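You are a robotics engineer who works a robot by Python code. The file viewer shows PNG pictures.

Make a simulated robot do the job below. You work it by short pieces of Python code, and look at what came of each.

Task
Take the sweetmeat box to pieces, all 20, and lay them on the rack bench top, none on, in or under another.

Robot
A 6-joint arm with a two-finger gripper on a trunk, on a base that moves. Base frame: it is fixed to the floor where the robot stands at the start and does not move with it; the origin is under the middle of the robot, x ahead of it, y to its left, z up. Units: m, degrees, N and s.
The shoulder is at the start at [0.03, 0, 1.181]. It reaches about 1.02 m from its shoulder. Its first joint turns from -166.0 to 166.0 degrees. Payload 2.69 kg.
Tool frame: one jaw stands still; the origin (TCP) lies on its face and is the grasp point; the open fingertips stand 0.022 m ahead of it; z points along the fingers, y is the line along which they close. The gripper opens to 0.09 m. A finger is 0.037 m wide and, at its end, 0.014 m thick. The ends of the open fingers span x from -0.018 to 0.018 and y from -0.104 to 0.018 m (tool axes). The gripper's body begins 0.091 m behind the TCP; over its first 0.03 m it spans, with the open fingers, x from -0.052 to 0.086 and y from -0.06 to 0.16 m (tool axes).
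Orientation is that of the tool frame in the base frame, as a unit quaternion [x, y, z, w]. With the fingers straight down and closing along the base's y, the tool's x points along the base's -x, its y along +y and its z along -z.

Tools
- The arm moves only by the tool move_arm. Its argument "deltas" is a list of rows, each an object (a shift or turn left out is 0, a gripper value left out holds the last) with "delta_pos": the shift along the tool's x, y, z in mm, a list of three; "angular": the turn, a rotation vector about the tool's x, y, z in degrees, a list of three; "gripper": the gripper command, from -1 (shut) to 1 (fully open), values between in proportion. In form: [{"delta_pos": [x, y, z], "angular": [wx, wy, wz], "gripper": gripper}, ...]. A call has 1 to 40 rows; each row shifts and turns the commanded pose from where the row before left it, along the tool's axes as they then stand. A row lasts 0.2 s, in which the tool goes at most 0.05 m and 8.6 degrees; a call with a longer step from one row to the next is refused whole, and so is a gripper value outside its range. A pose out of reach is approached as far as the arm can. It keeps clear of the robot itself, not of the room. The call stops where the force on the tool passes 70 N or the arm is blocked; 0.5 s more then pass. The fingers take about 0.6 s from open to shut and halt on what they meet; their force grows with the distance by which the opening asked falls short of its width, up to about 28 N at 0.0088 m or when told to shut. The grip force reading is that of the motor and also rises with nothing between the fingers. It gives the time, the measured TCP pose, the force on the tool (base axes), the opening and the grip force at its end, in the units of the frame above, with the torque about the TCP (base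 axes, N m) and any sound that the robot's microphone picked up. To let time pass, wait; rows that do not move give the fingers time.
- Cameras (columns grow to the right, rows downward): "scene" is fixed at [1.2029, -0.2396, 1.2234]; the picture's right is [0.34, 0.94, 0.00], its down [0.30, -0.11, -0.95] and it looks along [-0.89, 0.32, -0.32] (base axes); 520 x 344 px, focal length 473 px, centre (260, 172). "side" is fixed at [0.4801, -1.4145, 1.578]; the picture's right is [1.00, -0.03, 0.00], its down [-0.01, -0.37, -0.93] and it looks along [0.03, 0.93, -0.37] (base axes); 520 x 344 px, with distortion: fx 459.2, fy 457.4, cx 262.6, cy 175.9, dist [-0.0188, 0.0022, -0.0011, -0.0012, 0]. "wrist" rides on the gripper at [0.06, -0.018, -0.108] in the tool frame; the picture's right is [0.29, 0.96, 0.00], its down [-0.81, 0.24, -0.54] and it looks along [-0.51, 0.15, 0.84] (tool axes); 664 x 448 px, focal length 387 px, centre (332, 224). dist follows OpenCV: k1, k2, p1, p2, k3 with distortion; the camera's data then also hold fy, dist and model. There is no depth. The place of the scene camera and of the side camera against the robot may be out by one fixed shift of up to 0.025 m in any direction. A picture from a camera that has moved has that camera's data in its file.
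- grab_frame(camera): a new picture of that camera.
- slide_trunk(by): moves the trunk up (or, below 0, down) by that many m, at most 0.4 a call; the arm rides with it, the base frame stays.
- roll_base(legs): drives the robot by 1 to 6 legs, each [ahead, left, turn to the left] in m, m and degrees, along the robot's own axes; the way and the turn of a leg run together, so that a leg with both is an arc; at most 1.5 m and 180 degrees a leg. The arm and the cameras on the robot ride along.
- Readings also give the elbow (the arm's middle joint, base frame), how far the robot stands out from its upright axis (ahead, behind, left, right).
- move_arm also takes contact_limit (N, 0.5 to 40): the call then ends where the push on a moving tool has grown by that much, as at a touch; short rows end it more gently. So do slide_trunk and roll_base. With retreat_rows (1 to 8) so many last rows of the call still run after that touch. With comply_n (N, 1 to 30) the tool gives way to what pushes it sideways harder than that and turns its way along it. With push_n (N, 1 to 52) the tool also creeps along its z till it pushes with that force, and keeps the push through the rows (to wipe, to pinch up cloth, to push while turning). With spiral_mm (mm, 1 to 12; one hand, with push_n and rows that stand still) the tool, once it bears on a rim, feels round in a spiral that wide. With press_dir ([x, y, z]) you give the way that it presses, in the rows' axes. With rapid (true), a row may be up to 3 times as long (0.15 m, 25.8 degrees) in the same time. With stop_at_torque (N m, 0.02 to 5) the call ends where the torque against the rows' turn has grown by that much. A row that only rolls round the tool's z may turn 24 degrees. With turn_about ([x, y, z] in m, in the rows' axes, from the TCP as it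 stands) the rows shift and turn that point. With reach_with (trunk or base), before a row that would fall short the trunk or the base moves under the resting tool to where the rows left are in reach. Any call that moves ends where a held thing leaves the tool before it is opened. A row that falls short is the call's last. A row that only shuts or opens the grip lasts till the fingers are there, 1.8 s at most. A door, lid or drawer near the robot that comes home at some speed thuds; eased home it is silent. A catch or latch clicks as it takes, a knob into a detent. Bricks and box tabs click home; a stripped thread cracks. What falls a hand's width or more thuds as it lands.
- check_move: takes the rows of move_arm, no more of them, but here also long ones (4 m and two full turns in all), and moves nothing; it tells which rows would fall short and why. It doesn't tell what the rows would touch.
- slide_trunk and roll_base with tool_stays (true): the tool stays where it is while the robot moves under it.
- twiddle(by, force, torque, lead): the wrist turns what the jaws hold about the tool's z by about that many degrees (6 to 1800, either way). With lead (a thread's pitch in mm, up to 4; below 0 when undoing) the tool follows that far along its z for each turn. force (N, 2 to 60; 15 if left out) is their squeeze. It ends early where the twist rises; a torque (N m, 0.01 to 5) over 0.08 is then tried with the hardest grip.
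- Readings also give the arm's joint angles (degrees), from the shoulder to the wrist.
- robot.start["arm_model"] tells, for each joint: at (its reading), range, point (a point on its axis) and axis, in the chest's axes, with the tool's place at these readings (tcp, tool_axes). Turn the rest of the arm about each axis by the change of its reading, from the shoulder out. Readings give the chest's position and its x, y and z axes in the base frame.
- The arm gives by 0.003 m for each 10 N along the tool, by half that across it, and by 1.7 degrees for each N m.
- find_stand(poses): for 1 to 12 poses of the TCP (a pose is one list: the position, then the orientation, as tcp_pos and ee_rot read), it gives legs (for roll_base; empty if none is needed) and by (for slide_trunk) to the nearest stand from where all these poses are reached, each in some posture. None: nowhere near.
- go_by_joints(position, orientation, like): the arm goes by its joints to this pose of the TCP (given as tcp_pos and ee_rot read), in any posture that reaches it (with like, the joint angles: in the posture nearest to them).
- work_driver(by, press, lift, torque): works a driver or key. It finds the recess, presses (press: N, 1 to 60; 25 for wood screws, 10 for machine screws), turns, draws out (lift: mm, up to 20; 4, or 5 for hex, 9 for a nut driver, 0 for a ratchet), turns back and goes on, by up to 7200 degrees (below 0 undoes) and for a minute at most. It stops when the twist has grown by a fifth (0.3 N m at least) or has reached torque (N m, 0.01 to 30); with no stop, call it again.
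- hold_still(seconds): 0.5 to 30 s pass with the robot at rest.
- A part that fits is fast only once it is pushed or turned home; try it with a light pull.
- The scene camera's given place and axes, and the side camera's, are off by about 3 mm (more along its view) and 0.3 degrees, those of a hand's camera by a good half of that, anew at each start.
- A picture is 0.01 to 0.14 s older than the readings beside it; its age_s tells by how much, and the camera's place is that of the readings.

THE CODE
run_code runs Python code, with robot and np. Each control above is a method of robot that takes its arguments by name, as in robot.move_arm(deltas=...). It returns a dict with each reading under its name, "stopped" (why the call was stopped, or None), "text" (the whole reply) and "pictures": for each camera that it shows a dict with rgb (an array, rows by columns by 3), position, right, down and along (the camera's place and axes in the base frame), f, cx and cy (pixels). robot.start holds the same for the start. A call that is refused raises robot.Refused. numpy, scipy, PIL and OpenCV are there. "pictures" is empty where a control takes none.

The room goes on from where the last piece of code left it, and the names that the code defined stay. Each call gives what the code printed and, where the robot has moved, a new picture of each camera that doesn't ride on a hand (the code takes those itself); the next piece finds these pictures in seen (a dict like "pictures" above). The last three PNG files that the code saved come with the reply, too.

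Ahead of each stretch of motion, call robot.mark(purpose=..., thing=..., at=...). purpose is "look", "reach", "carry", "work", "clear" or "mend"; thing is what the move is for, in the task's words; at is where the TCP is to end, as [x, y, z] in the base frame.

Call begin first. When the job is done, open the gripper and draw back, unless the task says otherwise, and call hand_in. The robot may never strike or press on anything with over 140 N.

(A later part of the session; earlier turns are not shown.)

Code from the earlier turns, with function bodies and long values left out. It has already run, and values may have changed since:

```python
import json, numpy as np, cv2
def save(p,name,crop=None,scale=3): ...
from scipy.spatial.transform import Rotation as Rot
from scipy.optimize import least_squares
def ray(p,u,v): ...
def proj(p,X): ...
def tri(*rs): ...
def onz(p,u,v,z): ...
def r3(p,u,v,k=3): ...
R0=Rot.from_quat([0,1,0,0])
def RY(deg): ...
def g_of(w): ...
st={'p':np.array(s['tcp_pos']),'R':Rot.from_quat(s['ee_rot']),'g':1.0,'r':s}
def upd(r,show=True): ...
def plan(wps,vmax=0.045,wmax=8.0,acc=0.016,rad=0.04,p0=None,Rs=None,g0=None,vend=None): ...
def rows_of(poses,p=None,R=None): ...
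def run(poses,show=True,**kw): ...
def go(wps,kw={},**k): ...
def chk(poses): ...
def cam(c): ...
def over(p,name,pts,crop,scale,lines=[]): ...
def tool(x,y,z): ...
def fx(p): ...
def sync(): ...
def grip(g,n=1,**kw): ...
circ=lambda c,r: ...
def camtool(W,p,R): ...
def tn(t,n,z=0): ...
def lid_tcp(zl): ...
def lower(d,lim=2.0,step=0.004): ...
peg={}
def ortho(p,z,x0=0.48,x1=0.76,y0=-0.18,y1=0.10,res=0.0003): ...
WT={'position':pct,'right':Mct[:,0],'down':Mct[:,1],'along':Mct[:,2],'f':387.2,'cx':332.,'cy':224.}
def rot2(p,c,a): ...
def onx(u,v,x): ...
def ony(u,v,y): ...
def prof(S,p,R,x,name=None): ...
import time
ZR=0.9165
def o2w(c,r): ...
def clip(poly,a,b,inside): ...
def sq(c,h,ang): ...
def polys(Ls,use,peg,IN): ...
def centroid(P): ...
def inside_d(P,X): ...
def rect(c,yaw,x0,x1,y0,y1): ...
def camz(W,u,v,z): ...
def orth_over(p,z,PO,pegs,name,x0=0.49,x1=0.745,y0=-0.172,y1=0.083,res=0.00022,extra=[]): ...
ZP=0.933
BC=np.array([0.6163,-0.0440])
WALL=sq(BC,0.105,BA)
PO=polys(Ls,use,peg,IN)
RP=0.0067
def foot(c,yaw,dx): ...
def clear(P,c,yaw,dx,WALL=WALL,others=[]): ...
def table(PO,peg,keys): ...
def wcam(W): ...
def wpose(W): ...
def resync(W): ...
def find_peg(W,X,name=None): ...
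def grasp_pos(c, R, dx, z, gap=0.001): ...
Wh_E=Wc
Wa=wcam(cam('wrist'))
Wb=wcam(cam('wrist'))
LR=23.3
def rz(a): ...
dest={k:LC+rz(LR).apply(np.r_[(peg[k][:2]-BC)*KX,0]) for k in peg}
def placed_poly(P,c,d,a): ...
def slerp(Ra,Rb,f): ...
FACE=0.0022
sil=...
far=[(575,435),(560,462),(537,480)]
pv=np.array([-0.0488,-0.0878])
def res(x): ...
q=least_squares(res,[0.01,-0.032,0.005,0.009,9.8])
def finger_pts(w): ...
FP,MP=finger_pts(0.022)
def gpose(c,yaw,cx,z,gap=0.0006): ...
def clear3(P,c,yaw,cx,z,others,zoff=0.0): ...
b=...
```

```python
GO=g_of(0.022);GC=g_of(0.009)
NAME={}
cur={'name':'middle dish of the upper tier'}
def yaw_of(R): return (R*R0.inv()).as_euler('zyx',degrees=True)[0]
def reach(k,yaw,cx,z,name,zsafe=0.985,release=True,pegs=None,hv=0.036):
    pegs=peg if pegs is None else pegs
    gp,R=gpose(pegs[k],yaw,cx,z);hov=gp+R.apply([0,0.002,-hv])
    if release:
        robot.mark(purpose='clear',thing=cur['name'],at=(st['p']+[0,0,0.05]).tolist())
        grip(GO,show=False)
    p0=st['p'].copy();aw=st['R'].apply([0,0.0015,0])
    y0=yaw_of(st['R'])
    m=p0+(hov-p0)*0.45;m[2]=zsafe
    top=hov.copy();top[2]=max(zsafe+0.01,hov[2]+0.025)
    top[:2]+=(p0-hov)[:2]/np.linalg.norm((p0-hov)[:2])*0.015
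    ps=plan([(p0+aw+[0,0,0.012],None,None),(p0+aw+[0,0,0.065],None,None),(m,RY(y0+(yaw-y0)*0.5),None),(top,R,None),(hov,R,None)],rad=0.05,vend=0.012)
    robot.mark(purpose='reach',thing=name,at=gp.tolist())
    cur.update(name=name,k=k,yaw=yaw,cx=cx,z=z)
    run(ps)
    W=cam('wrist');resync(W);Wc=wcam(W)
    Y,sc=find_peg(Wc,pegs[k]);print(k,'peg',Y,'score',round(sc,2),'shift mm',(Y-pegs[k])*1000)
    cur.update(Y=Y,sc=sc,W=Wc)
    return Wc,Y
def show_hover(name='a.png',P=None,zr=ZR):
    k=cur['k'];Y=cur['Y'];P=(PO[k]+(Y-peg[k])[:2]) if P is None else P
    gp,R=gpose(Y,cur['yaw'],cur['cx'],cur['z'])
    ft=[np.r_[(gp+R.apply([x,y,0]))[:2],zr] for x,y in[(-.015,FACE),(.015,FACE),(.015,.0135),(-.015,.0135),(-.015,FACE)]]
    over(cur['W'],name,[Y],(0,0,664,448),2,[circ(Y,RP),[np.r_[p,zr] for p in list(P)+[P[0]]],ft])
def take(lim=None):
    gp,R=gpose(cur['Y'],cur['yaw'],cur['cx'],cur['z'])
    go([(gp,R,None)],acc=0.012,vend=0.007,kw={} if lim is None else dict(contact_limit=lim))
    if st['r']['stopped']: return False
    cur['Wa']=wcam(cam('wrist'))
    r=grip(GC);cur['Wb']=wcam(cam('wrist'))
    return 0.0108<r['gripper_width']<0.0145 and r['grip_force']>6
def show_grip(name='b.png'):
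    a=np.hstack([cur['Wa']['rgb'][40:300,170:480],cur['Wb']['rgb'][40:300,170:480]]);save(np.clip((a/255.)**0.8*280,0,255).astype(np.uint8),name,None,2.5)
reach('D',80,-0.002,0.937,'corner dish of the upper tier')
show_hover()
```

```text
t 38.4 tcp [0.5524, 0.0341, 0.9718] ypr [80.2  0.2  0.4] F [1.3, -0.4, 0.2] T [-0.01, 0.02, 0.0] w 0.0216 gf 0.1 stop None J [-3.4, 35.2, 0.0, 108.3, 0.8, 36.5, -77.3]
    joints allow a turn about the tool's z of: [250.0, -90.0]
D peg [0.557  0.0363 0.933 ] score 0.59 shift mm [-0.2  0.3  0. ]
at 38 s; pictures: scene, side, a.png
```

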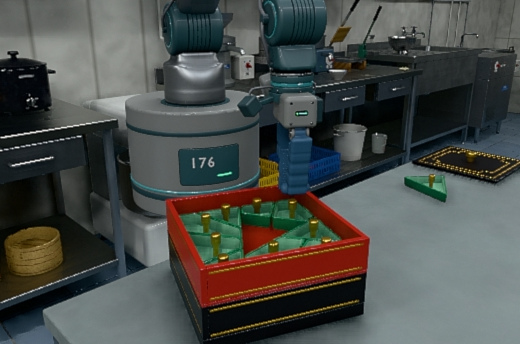

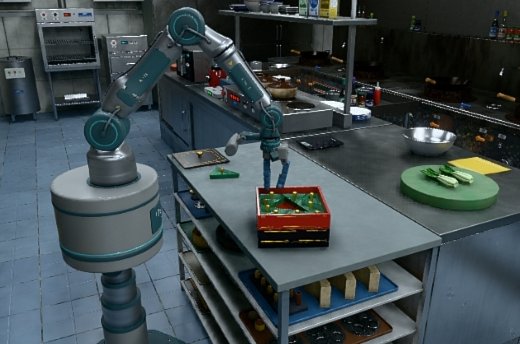

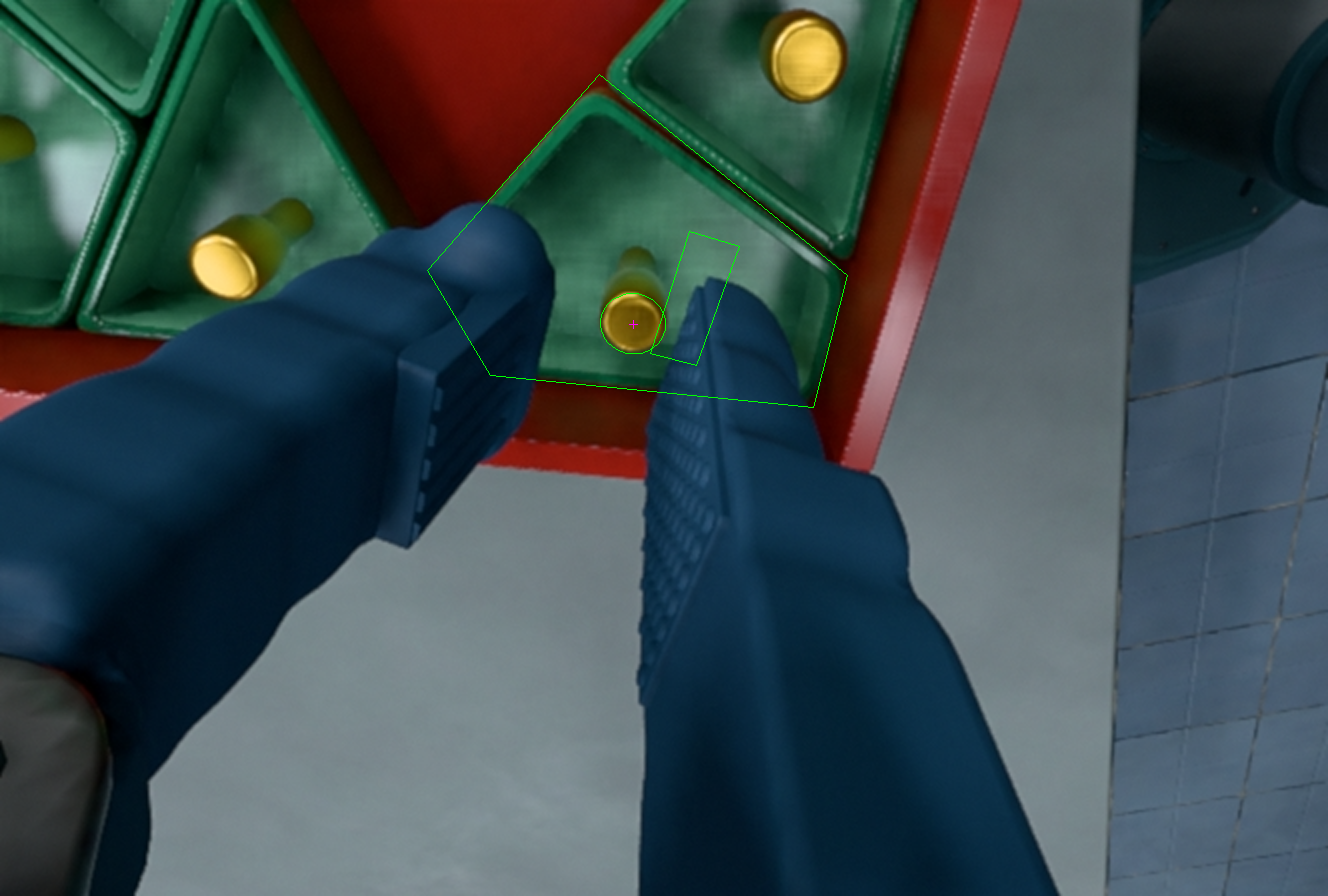

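```python
ok=take();print(ok);show_grip()
```

```text
t 39.5 tcp [0.5513, 0.0348, 0.9364] ypr [80.2 -0.  -0.4] F [0.6, -0.4, 0.3] T [0.01, -0.02, 0.01] w 0.0216 gf 0.2 stop None J [-3.9, 38.9, 0.0, 108.8, -0.5, 32.2, -75.8]
    joints allow a turn about the tool's z of: [240.0, -90.0]
t 40.6 tcp [0.5511, 0.0351, 0.9368] ypr [80.2 -0.1 -0.3] F [0.2, -0.8, 0.9] T [0.03, 0.06, -0.02] w 0.0125 gf 10.9 stop None J [-4.0, 38.8, 0.0, 108.9, -0.6, 32.0, -75.6]
    mean force: [0.26, 0.24, 0.74] | joints allow a turn about the tool's z of: [240.0, -90.0]
True
at 41 s; pictures: scene, side, b.png
```

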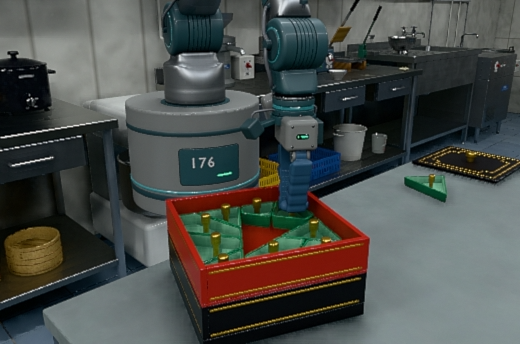

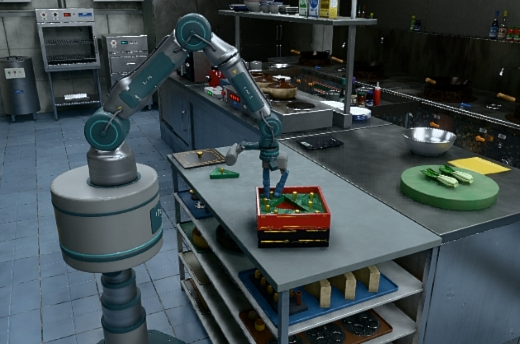

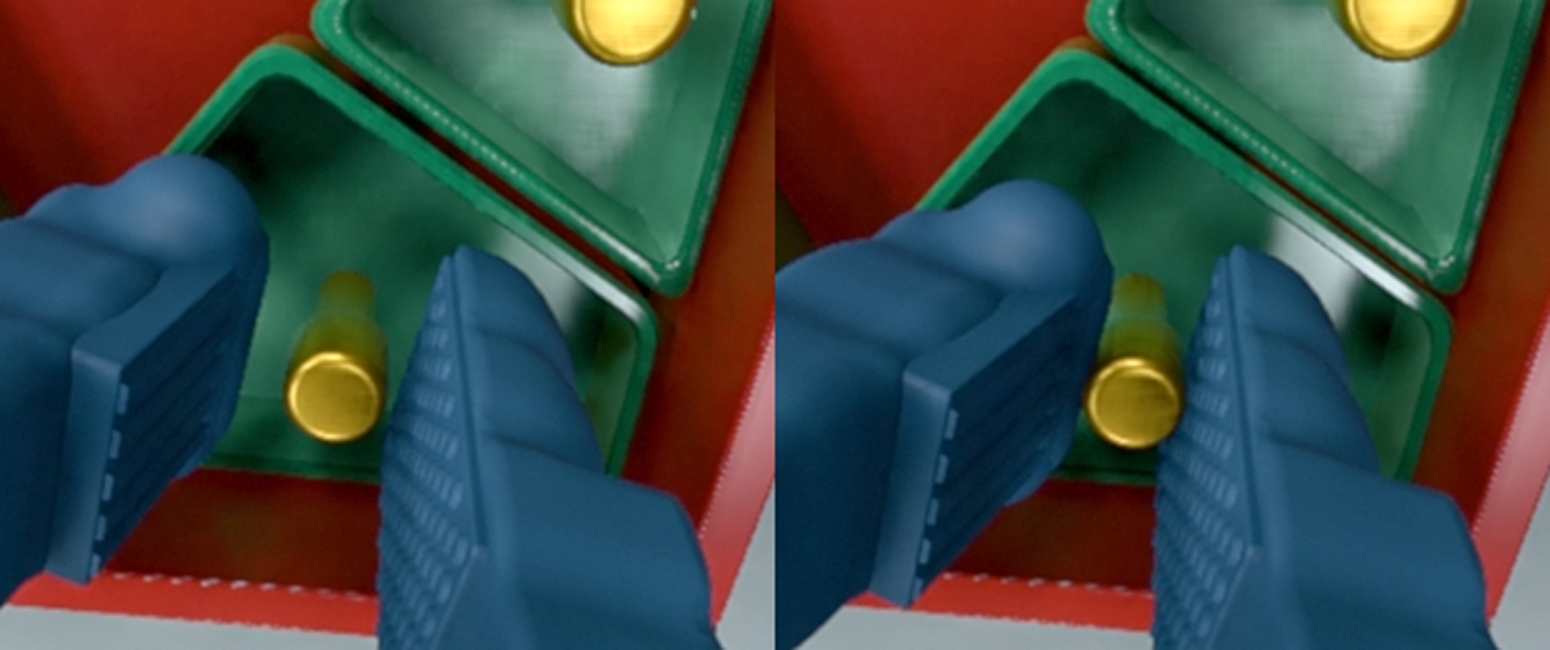

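```python
def peg_tool(W,X):
    Y,sc=find_peg(W,X);p,R=wpose(W);return np.round(R.inv().apply(Y-p)*1000,1),round(sc,2)
print('hover',peg_tool(cur['W'],cur['Y']),'before',peg_tool(cur['Wa'],cur['Y']),'after',peg_tool(cur['Wb'],cur['Y']))
print('E hover',peg_tool(Wh_E,peg['E']),'before',peg_tool(Wa,peg['E']),'after',peg_tool(Wb,peg['E']))
DROP=0.0757
def carry(d,rot,lift=0.08,drop=None,zmid=None):
    drop=DROP if drop is None else drop
    p0=st['p'].copy();y0=yaw_of(st['R']);Rp=RY(cur['yaw']+rot)
    end=np.r_[d[:2],cur['z']-drop]-Rp.apply([cur['cx'],-0.004,0])
    inw=np.r_[BC-cur['Y'][:2],0];inw*=0.003/max(np.linalg.norm(inw),0.03)
    bk=st['R'].apply([0,-0.001,0])
    m=p0+(end-p0)*0.5;m[2]=(p0[2]+lift-0.015) if zmid is None else zmid
    robot.mark(purpose='carry',thing=cur['name'],at=end.tolist())
    wps=[(p0+bk+[0,0,0.02],None,None),(p0+bk+inw+[0,0,lift],None,None),(m,RY(y0+(cur['yaw']+rot-y0)*0.55),None),(end+[0,0,0.07],Rp,None),(end+[0,0,0.007],Rp,None)]
    r=go(wps,rad=0.06,acc=0.012,vend=0.01)
    if r['stopped'] or not 0.0108<r['gripper_width']<0.0145: return False
    r=lower(0.014,1.5,step=0.0035)
    cur['Wp']=cam('wrist')
    return r['stopped'] is not None
ok=carry(dest['D'],LR);print(ok)
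save(cur['Wp'],'a.png',None,2)
```

```text
hover (array([-2.6, -4.9, 38.7]), 0.59) before (array([-2.2, -8.1,  4. ]), 0.61) after (array([-2.2, -4.7,  4. ]), 0.47)
E hover (array([ -2.7, -11.2,  34.5]), 0.59) before (array([-0.1, -7.8, -1. ]), 0.61) after (array([-0.9, -4.6, -1. ]), 0.54)
t 45.6 tcp [0.2584, 0.5346, 0.8659] ypr [103.3  -0.2  -0.1] F [0.2, -0.6, 0.2] T [0.01, 0.01, -0.03] w 0.0125 gf 11.0 stop None J [-66.9, 51.8, 0.0, 95.8, -0.5, 32.2, -36.0]
    joints allow a turn about the tool's z of: [210.0, -130.0]
t 46.7 tcp [0.2606, 0.536, 0.8613] ypr [103.3  -0.2  -0.1] F [-0.5, 0.5, 0.1] T [-0.03, -0.01, 0.0] w 0.0125 gf 10.4 stop stopped in row 3: the force on the tool changed by as much as was asked; the commanded pose now lies on the row's line, as far along as the tool got J [-66.9, 52.3, 0.0, 95.5, -0.5, 32.0, -36.0]
    joints allow a turn about the tool's z of: [210.0, -130.0] | stopped in row 3: the force on the tool changed by as much as was asked; the commanded pose now lies on the row's line, as far along as the tool got
True
at 47 s; pictures: scene, side, a.png
```

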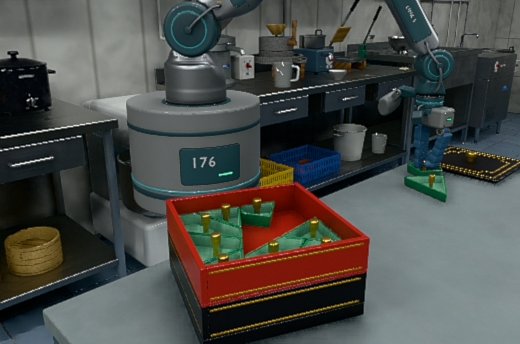

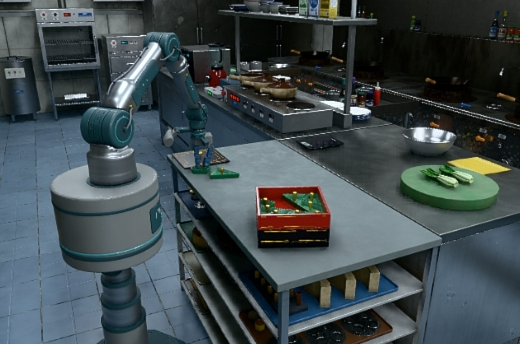

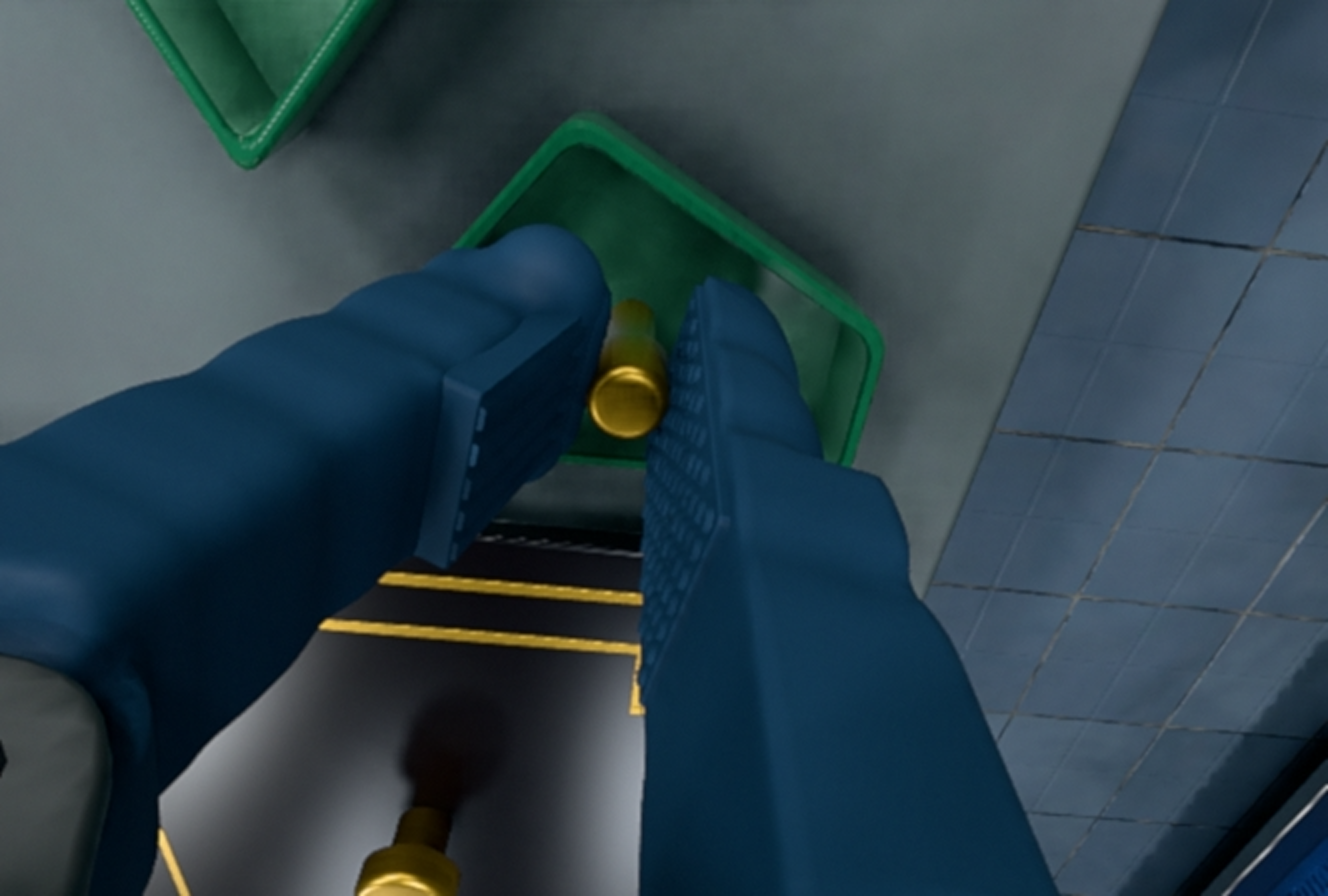

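```python
def reach(k,yaw,cx,z,name,zsafe=0.985,release=True,pegs=None,hv=0.036):
    pegs=peg if pegs is None else pegs
    gp,R=gpose(pegs[k],yaw,cx,z);hov=gp+R.apply([0,0.001,-hv])
    if release:
        robot.mark(purpose='clear',thing=cur['name'],at=(st['p']+[0,0,0.05]).tolist())
        grip(GO,show=False)
    p0=st['p'].copy();aw=st['R'].apply([0,0.0015,0])
    y0=yaw_of(st['R'])
    m=p0+(hov-p0)*0.45;m[2]=zsafe
    top=hov.copy();top[2]=max(zsafe+0.01,hov[2]+0.025)
    top[:2]+=(p0-hov)[:2]/np.linalg.norm((p0-hov)[:2])*0.015
    ps=plan([(p0+aw+[0,0,0.012],None,None),(p0+aw+[0,0,0.065],None,None),(m,RY(y0+(yaw-y0)*0.5),None),(top,R,None),(hov,R,None)],rad=0.05,vend=0.008)
    robot.mark(purpose='reach',thing=name,at=gp.tolist())
    cur.update(name=name,k=k,yaw=yaw,cx=cx,z=z)
    run(ps)
    print('cmd',st['p'])
    for i in range(2):
        W=cam('wrist');p,Rw=wpose(W);print('  cam pose',p,np.round((Rw*R0.inv()).as_euler('zyx',degrees=True),2),peg_tool(W,pegs[k]))
        if i==0: time.sleep(0.8)
    st['p']=0.5*st['p']+0.5*p
    Wc=wcam(W)
    Y,sc=find_peg(Wc,pegs[k]);print(k,'peg',Y,'score',round(sc,2),'shift mm',(Y-pegs[k])*1000)
    cur.update(Y=Y,sc=sc,W=Wc)
    return Wc,Y
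reach('G',90,0.002,0.938,'triangular dish of the upper tier')
show_hover()
```

```text
t 52.1 tcp [0.6299, 0.0363, 0.9765] ypr [90.2 -0.1  0.1] F [-0.9, 0.0, -0.6] T [0.01, -0.02, 0.01] w 0.0217 gf 0.1 stop None J [-3.4, 42.6, 0.0, 92.3, 0.1, 44.7, -86.7]
    joints allow a turn about the tool's z of: [260.0, -80.0]
cmd [0.6321 0.0359 0.974 ]
  cam pose [0.6306 0.0372 0.9758] [90.1  -0.03  0.06] (array([ 3. , -7.4, 42.8]), 0.53)
  cam pose [0.6306 0.0372 0.9758] [90.1  -0.03  0.06] (array([ 3. , -7.4, 42.8]), 0.54)
G peg [0.6387 0.0333 0.933 ] score 0.53 shift mm [ 0.5 -0.6  0. ]
at 52 s; pictures: scene, side, a.png
```

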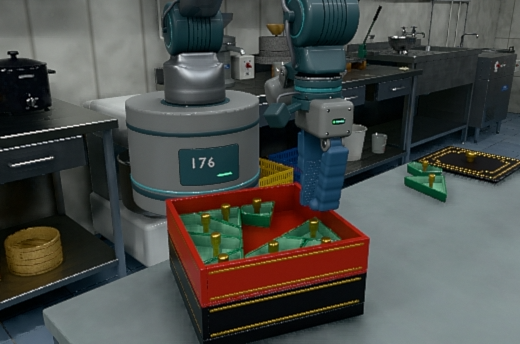

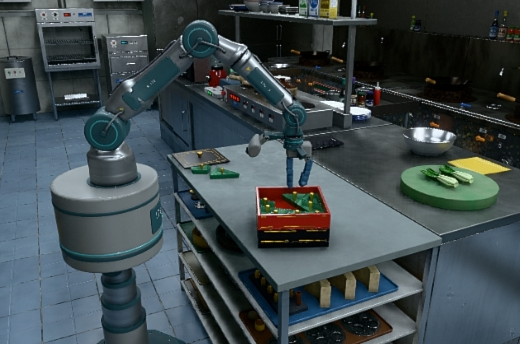

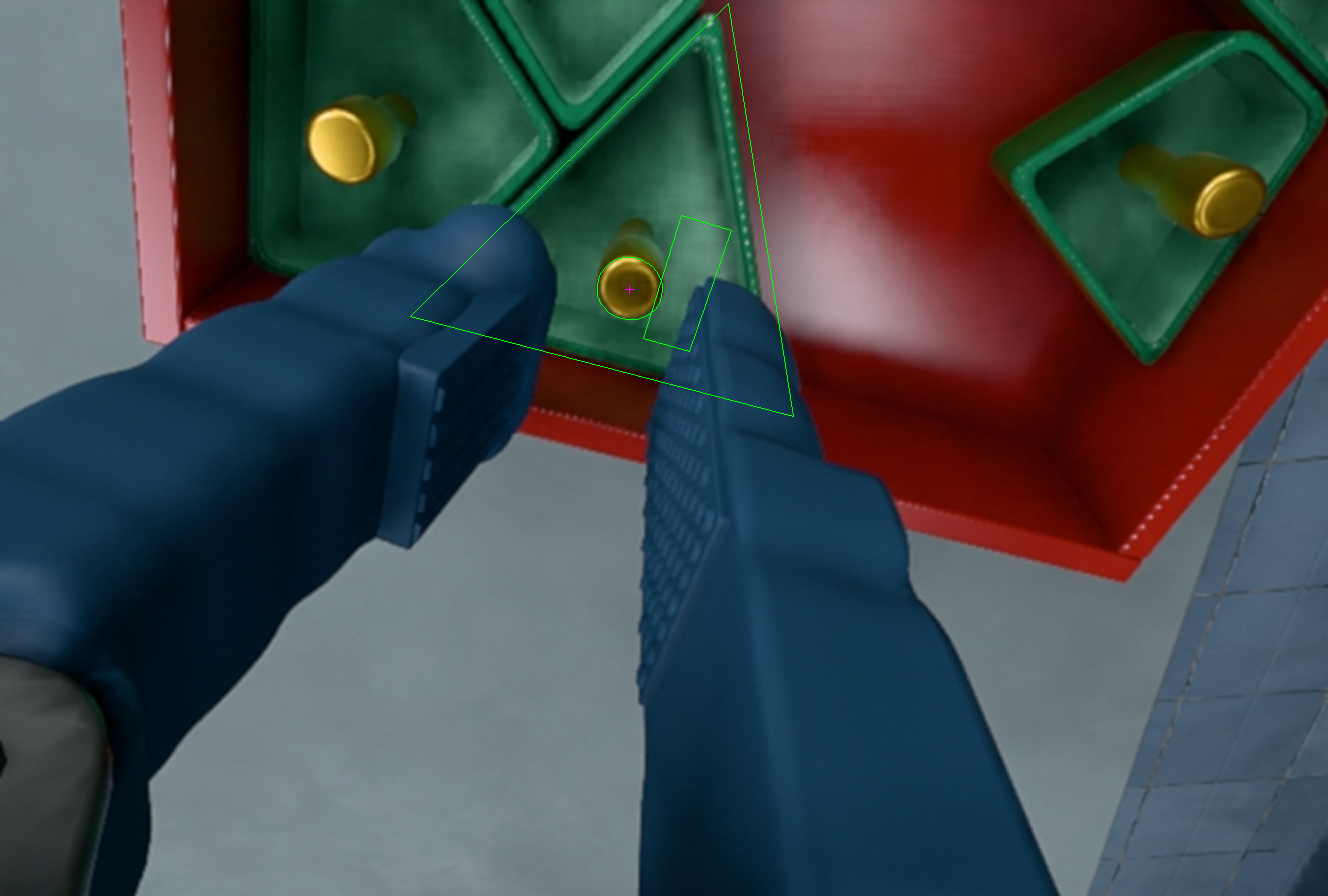

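```python
st['p'][2]=0.9761
cur['Y'][:2]=[0.6389,0.0336]
ok=take();print(ok,'before',peg_tool(cur['Wa'],cur['Y']),'after',peg_tool(cur['Wb'],cur['Y']));show_grip()
```

```text
t 53.3 tcp [0.6349, 0.0351, 0.9369] ypr [90.2 -0.1  0.1] F [-0.8, 0.5, 0.2] T [0.01, -0.02, 0.0] w 0.0217 gf 0.1 stop None J [-3.4, 46.6, 0.0, 91.7, 0.1, 41.4, -86.8]
    joints allow a turn about the tool's z of: [260.0, -80.0]
t 53.8 tcp [0.6348, 0.0356, 0.9385] ypr [90.2 -0.1  0.1] F [-0.6, 0.6, 0.0] T [-0.01, 0.02, 0.05] w 0.0124 gf 10.1 stop None J [-3.3, 46.5, 0.0, 91.7, 0.1, 41.6, -86.8]
    mean force: [-0.19, -0.39, 0.17] | joints allow a turn about the tool's z of: [260.0, -80.0]
True before (array([ 1.3, -5.5,  5. ]), 0.55) after (array([ 1.1, -5.1,  5. ]), 0.4)
at 54 s; pictures: scene, side, b.png
```

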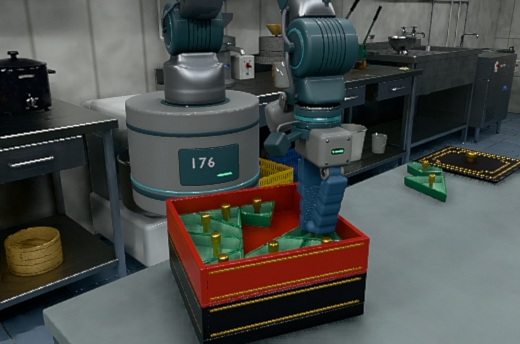

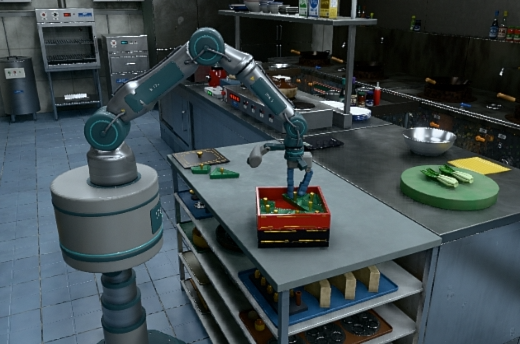

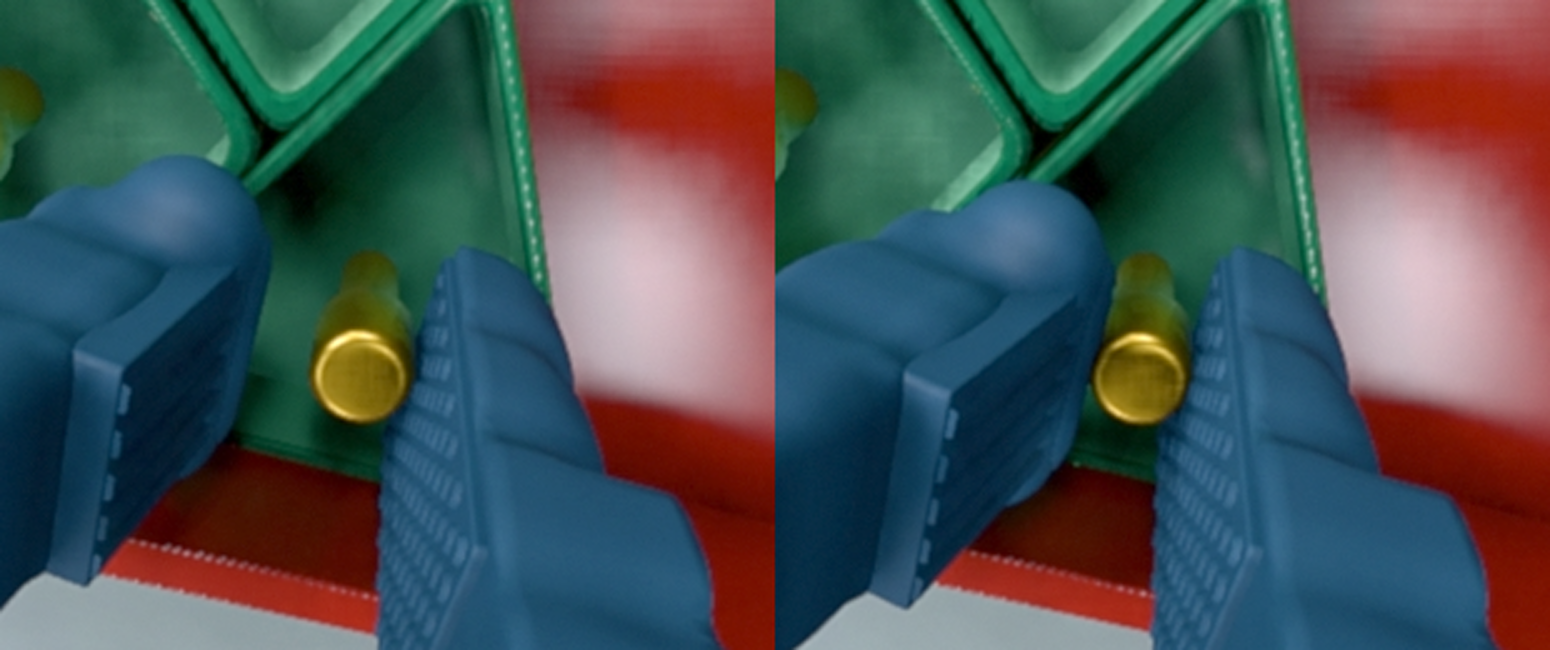

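```python
def lower(d,lim=2.0,step=0.004):
    n=int(np.ceil(d/step));p0,Rc=st['p'].copy(),st['R']
    r=run([(p0-[0,0,d*(i+1)/n],Rc,st['g']) for i in range(n)],contact_limit=lim)
    if r['stopped']: st['p']=np.r_[0.6*p0[:2]+0.4*st['mp'][:2],st['mp'][2]];st['R']=Rc
    return r
def reach(k,yaw,cx,z,name,zsafe=0.985,release=True,pegs=None,hv=0.036):
    pegs=peg if pegs is None else pegs
    gp,R=gpose(pegs[k],yaw,cx,z);hov=gp+R.apply([0,0.001,-hv])
    if release:
        robot.mark(purpose='clear',thing=cur['name'],at=(st['p']+[0,0,0.05]).tolist())
        grip(GO,show=False)
    p0=st['p'].copy();aw=st['R'].apply([0,0.0015,0])
    y0=yaw_of(st['R'])
    m=p0+(hov-p0)*0.45;m[2]=zsafe
    top=hov.copy();top[2]=max(zsafe+0.01,hov[2]+0.03)
    top[:2]+=(p0-hov)[:2]/np.linalg.norm((p0-hov)[:2])*0.006
    ps=plan([(p0+aw+[0,0,0.012],None,None),(p0+aw+[0,0,0.065],None,None),(m,RY(y0+(yaw-y0)*0.5),None),(top,R,None),(hov,R,None)],rad=0.05,vend=0.008)
    robot.mark(purpose='reach',thing=name,at=gp.tolist())
    cur.update(name=name,k=k,yaw=yaw,cx=cx,z=z)
    run(ps)
    W=cam('wrist');p,Rw=wpose(W);pm=(p+st['mp'])/2
    print('cmd',st['p'],'meas',pm,np.round((Rw*R0.inv()).as_euler('zyx',degrees=True),2))
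    c0=st['p'].copy();st['p']=pm.copy()
    Wc=wcam(W)
    Y,sc=find_peg(Wc,pegs[k]);print(k,'peg',Y,'score',round(sc,2),'shift mm',(Y-pegs[k])*1000)
    st['p']=0.75*pm+0.25*c0
    cur.update(Y=Y,sc=sc,W=Wc)
    return Wc,Y
ok=carry(dest['G'],LR);print(ok)
save(cur['Wp'],'b.png',None,1.5)
if ok:
    reach('B',90,0.0,0.9385,'small triangular dish of the upper tier');show_hover()
```

```text
t 58.9 tcp [0.3595, 0.5795, 0.869] ypr [113.4  -0.1  -0.1] F [-0.1, -0.3, -0.5] T [-0.01, -0.02, 0.0] w 0.0124 gf 9.6 stop None J [-60.3, 60.1, 0.0, 75.3, 0.0, 44.3, -53.1]
    joints allow a turn about the tool's z of: [220.0, -120.0]
t 60.1 tcp [0.3608, 0.5786, 0.8637] ypr [113.4   0.1  -0.1] F [0.5, -0.6, 0.3] T [0.01, -0.02, 0.01] w 0.0124 gf 9.6 stop stopped in row 3: the force on the tool changed by as much as was asked; the commanded pose now lies on the row's line, as far along as the tool got J [-60.2, 60.7, 0.0, 75.1, 0.0, 44.0, -53.2]
    joints allow a turn about the tool's z of: [220.0, -120.0] | stopped in row 3: the force on the tool changed by as much as was asked; the commanded pose now lies on the row's line, as far along as the tool got
True
t 65.9 tcp [0.5319, -0.0703, 0.9736] ypr [90.2 -0.2 -0.3] F [0.0, 1.1, -0.2] T [-0.02, -0.02, -0.01] w 0.0211 gf 0.1 stop None J [7.8, 33.3, 0.0, 111.8, -0.4, 34.6, -97.6]
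    joints allow a turn about the tool's z of: [270.0, -70.0]
cmd [ 0.532  -0.0703  0.9745] meas [ 0.5318 -0.0699  0.9735] [90.04 -0.11 -0.35]
B peg [ 0.5387 -0.0709  0.933 ] score 0.53 shift mm [ 0.6 -0.6  0. ]
at 66 s; pictures: scene, side, b.png, a.png
```

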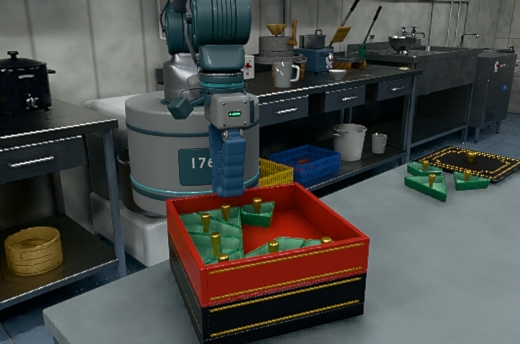

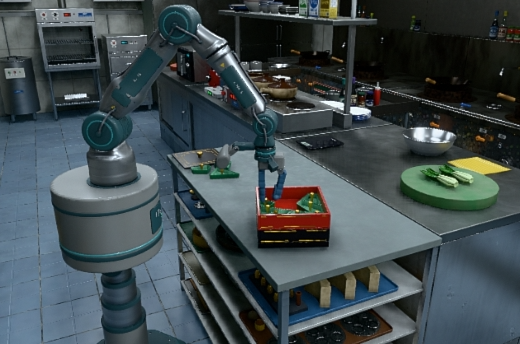

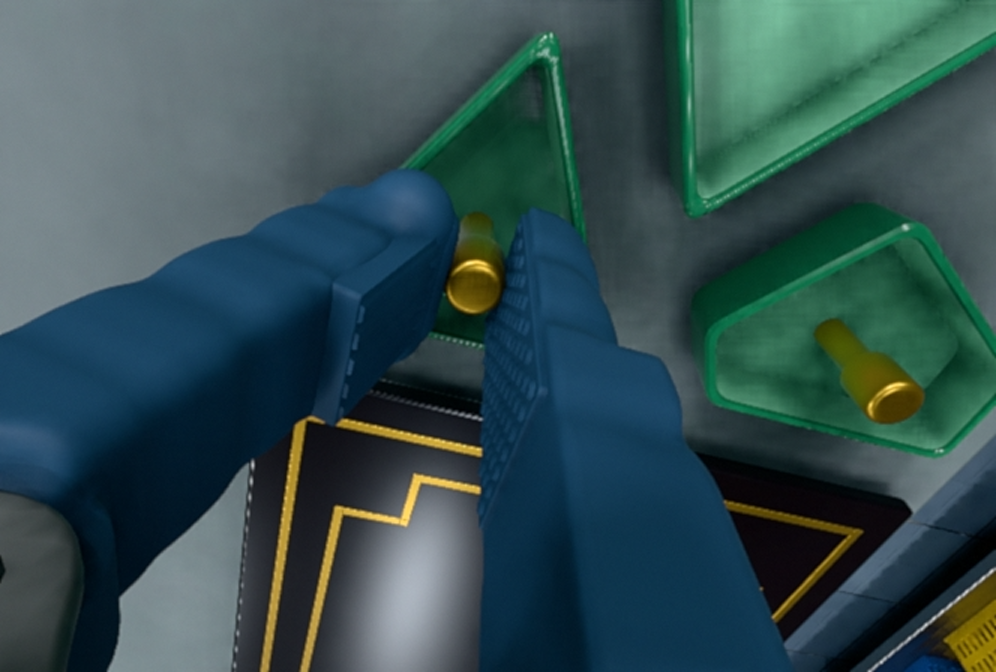

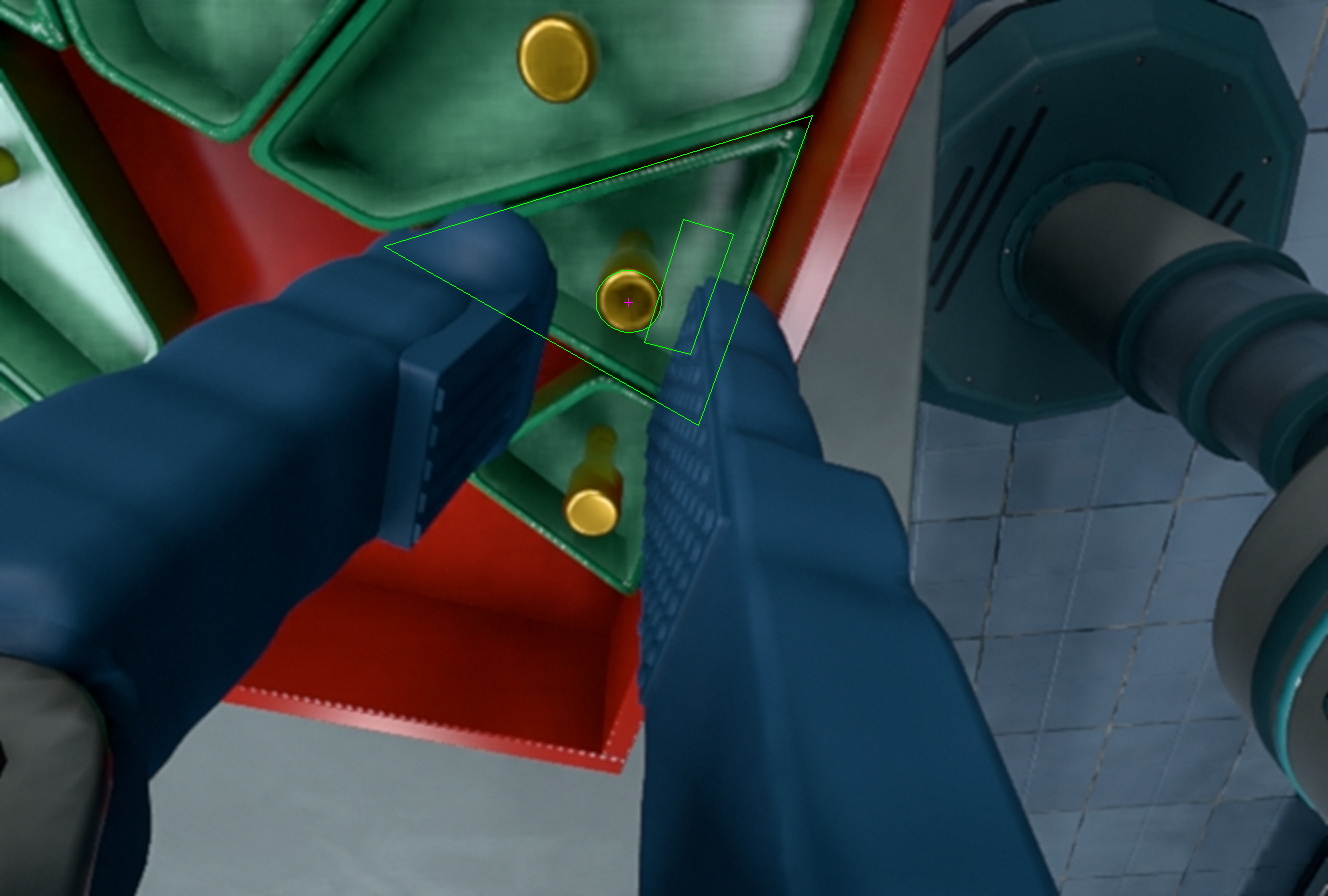

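```python
ok=take(lim=4);print(ok,'before',peg_tool(cur['Wa'],cur['Y']),'after',peg_tool(cur['Wb'],cur['Y']));show_grip()
if ok:
    ok=carry(dest['B'],LR);print(ok)
    save(cur['Wp'],'c.png',None,1.5)
if ok:
    reach('I',25,-0.003,0.9365,'five-sided far dish of the upper tier');show_hover()
```

```text
t 67.7 tcp [0.5329, -0.0715, 0.94] ypr [90.2 -0.1 -0.2] F [0.2, -0.7, -0.9] T [-0.01, -0.01, 0.01] w 0.0211 gf 0.1 stop None J [8.0, 37.3, 0.0, 111.8, -0.4, 30.6, -97.8]
    joints allow a turn about the tool's z of: [270.0, -70.0]
t 68.7 tcp [0.5327, -0.0715, 0.94] ypr [90.2 -0.1 -0.2] F [-0.6, -0.1, 1.0] T [-0.03, 0.06, -0.01] w 0.0122 gf 9.3 stop None J [8.0, 37.3, 0.0, 111.7, -0.4, 30.8, -97.7]
    mean force: [-0.33, -0.01, 0.57] | joints allow a turn about the tool's z of: [270.0, -70.0]
True before (array([-0.9, -5.9,  5.5]), 0.56) after (array([-1.5, -4.8,  5.5]), 0.31)
t 73.4 tcp [0.2933, 0.3948, 0.8707] ypr [113.1  -0.   -0.2] F [1.0, 0.4, -0.1] T [0.01, -0.01, 0.0] w 0.0123 gf 9.4 stop None J [-56.5, 43.4, 0.0, 116.8, -0.5, 19.8, -56.2]
    joints allow a turn about the tool's z of: [230.0, -110.0]
t 74.6 tcp [0.2936, 0.394, 0.864] ypr [113.1  -0.   -0.2] F [0.3, 0.0, -0.8] T [0.02, 0.02, 0.02] w 0.0123 gf 9.8 stop stopped in row 4: the force on the tool changed by as much as was asked; the commanded pose now lies on the row's line, as far along as the tool got J [-56.4, 44.2, 0.0, 116.6, -0.5, 19.1, -56.2]
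    joints allow a turn about the tool's z of: [230.0, -110.0] | stopped in row 4: the force on the tool changed by as much as was asked; the commanded pose now lies on the row's line, as far along as the tool got
True
t 80.1 tcp [0.6771, -0.0419, 0.9722] ypr [25.  -0.  -0.1] F [0.4, 0.7, -0.2] T [-0.01, 0.0, 0.01] w 0.0227 gf 0.0 stop None J [3.7, 48.2, 0.0, 81.2, -0.1, 50.3, -28.5]
    joints allow a turn about the tool's z of: [200.0, -140.0]
cmd [ 0.6767 -0.0423  0.9725] meas [ 0.6765 -0.0417  0.9735] [24.87  0.03 -0.1 ]
I peg [ 0.6827 -0.0463  0.933 ] score 0.69 shift mm [0.7 0.3 0. ]
at 80 s; pictures: scene, side, b.png, c.png, a.png
```

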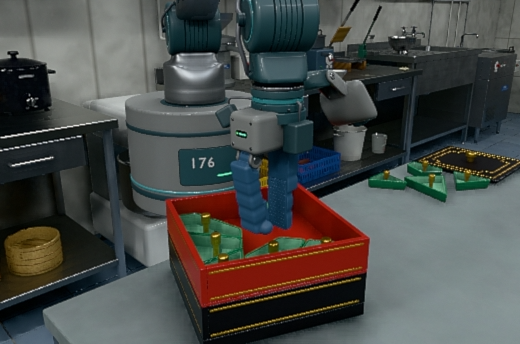

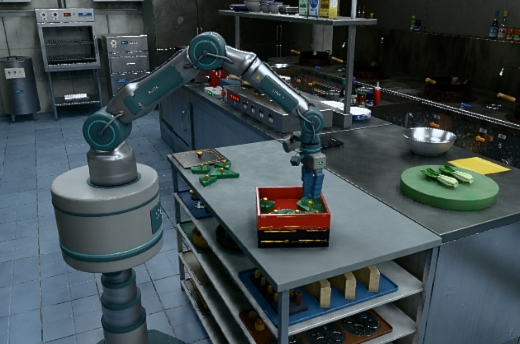

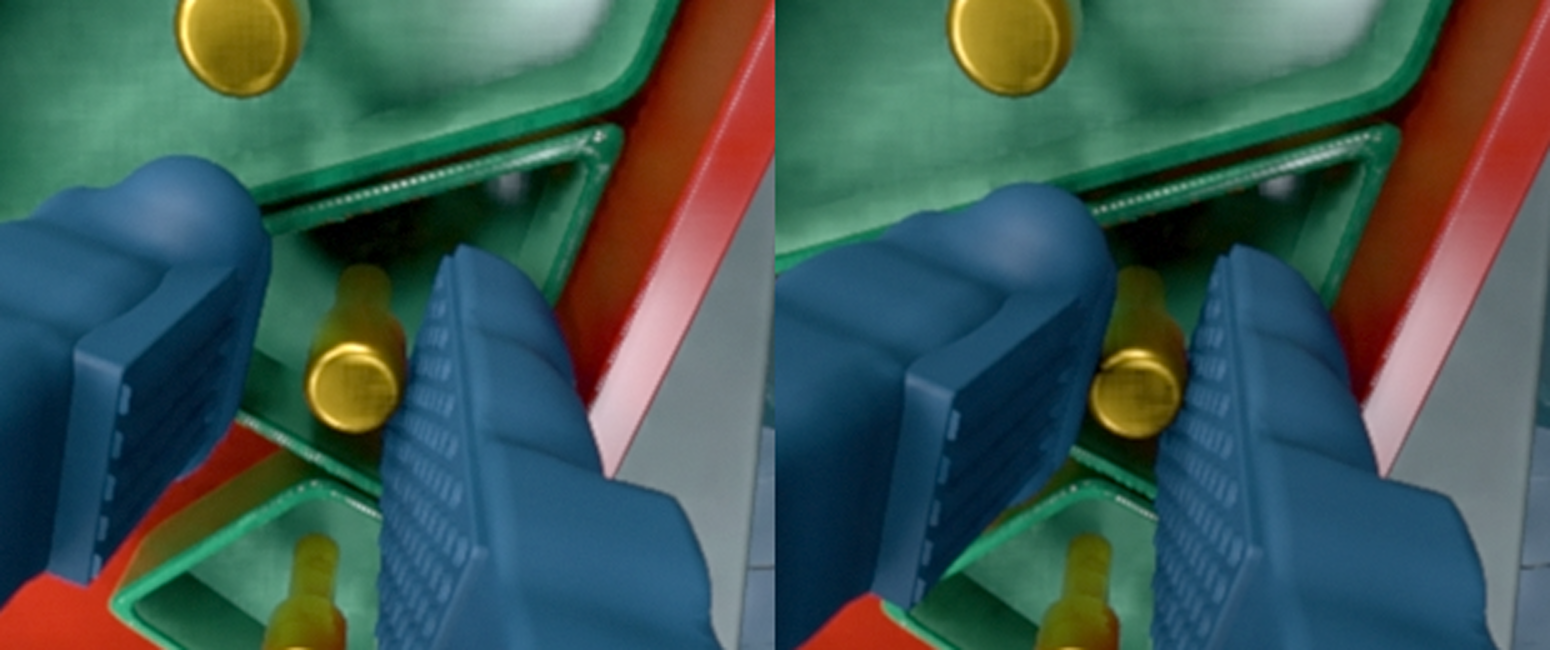

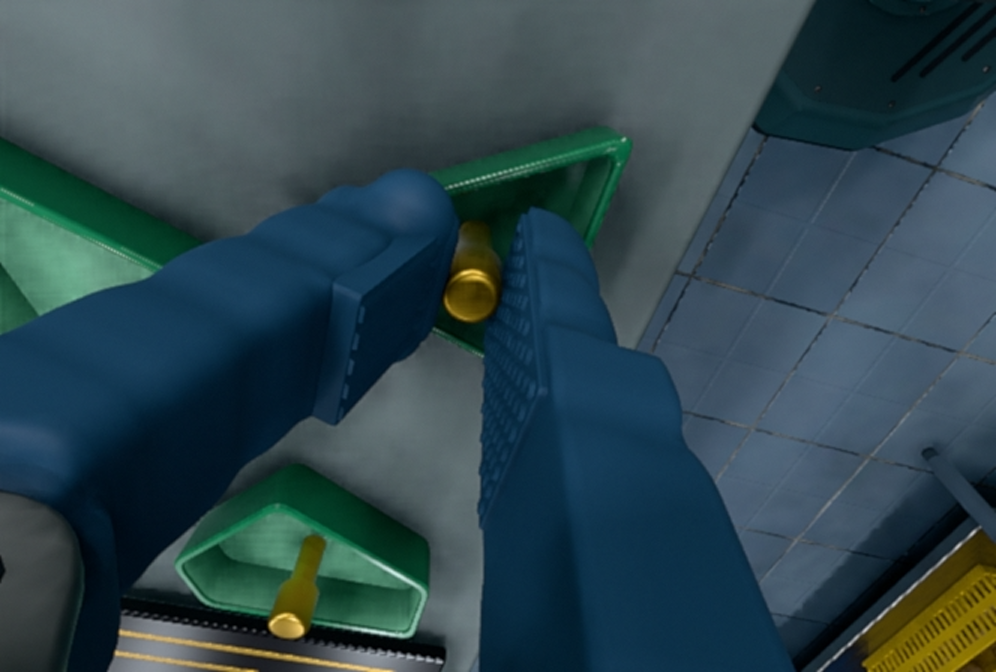

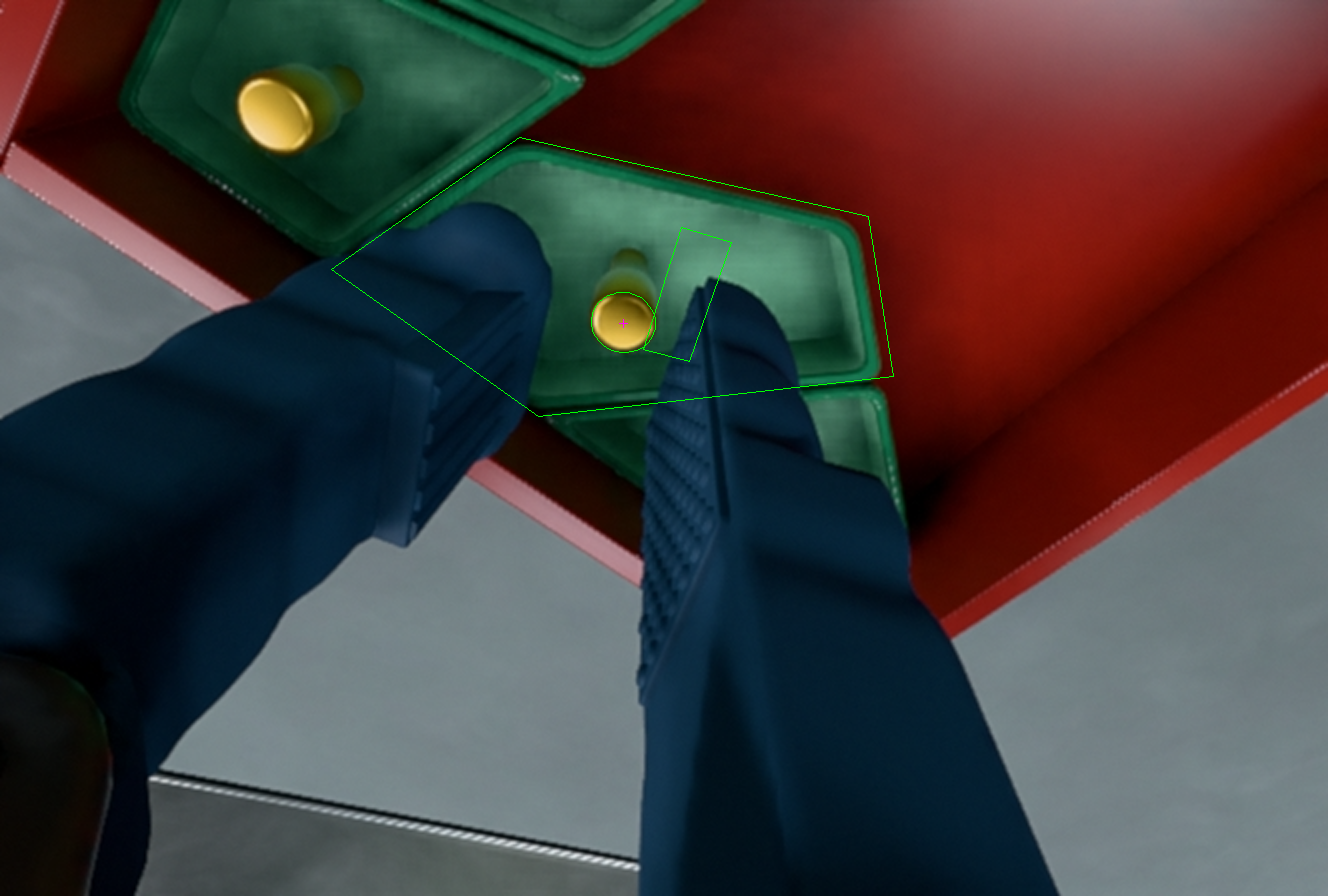

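```python
def cycle(k,nxt=None,lim=None,rot=None):
    ok=take(lim=lim);print(ok,'before',peg_tool(cur['Wa'],cur['Y']),'after',peg_tool(cur['Wb'],cur['Y']));show_grip()
    if ok:
        ok=carry(dest[k],LR if rot is None else rot);print('placed',ok)
        if 'Wp' in cur: save(cur['Wp'],'c.png',None,1.5)
    if ok and nxt:
        reach(*nxt);show_hover()
    return ok
for yaw,cx in[(5,0.004),(10,0.004),(10,0.002),(15,0.003)]: print(yaw,cx,clear3(PO['C'],peg['C'],yaw,cx,0.9395,[peg['A']])*1000)
cycle('I',('C',10,0.003,0.9395,'smallest dish of the upper tier'))
```

```text
5 0.004 [1.2    8.7277 6.685  6.9977]
10 0.004 [1.0866 6.8465 6.685  9.4435]
10 0.002 [1.2    4.8745 6.685  7.4715]
15 0.003 [ 1.1559  4.1095  6.685  11.0137]
t 81.1 tcp [0.6774, -0.0446, 0.9361] ypr [25.   0.1 -0. ] F [0.3, 0.2, -0.5] T [-0.01, -0.01, -0.02] w 0.0227 gf 0.2 stop None J [3.9, 51.7, 0.0, 80.9, -0.1, 47.2, -28.7]
    joints allow a turn about the tool's z of: [200.0, -140.0]
t 81.7 tcp [0.6776, -0.0445, 0.936] ypr [24.8  0.2  0.1] F [0.1, -0.4, 0.3] T [0.03, 0.01, 0.01] w 0.0126 gf 11.1 stop None J [3.9, 51.8, 0.0, 80.7, 0.0, 47.4, -28.8]
    mean force: [-0.08, 0.01, -0.08] | joints allow a turn about the tool's z of: [200.0, -140.0]
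True before (array([-4.2, -5.8,  3.5]), 0.66) after (array([-4.1, -4.8,  3.5]), 0.54)
t 86.9 tcp [0.4586, 0.503, 0.8669] ypr [48.1 -0.3 -0. ] F [-0.1, 0.4, -0.2] T [-0.02, -0.04, 0.02] w 0.0125 gf 11.2 stop None J [-49.7, 59.5, 0.0, 77.0, -0.4, 43.1, 1.8]
    joints allow a turn about the tool's z of: [170.0, -170.0]
t 88.2 tcp [0.4575, 0.5049, 0.8618] ypr [48.1 -0.3 -0. ] F [0.2, 0.3, -0.6] T [0.03, 0.03, 0.02] w 0.0125 gf 11.1 stop stopped in row 4: the force on the tool changed by as much as was asked; the commanded pose now lies on the row's line, as far along as the tool got J [-49.8, 60.1, 0.0, 76.7, -0.4, 42.8, 1.9]
    joints allow a turn about the tool's z of: [170.0, -170.0] | stopped in row 4: the force on the tool changed by as much as was asked; the commanded pose now lies on the row's line, as far along as the tool got
placed True
t 93.5 tcp [0.5335, -0.0104, 0.9762] ypr [9.9 0.  0.1] F [-0.1, -0.4, 0.2] T [0.0, -0.02, 0.03] w 0.0219 gf 0.1 stop None J [1.1, 32.8, 0.0, 112.3, 0.2, 34.7, -11.1]
    joints allow a turn about the tool's z of: [180.0, -160.0]
cmd [ 0.5345 -0.0091  0.9755] meas [ 0.5336 -0.0102  0.9758] [9.75 0.01 0.17]
C peg [ 0.5344 -0.016   0.933 ] score 0.73 shift mm [ 1.8 -0.4  0. ]
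at 94 s; pictures: scene, side, b.png, c.png, a.png
```

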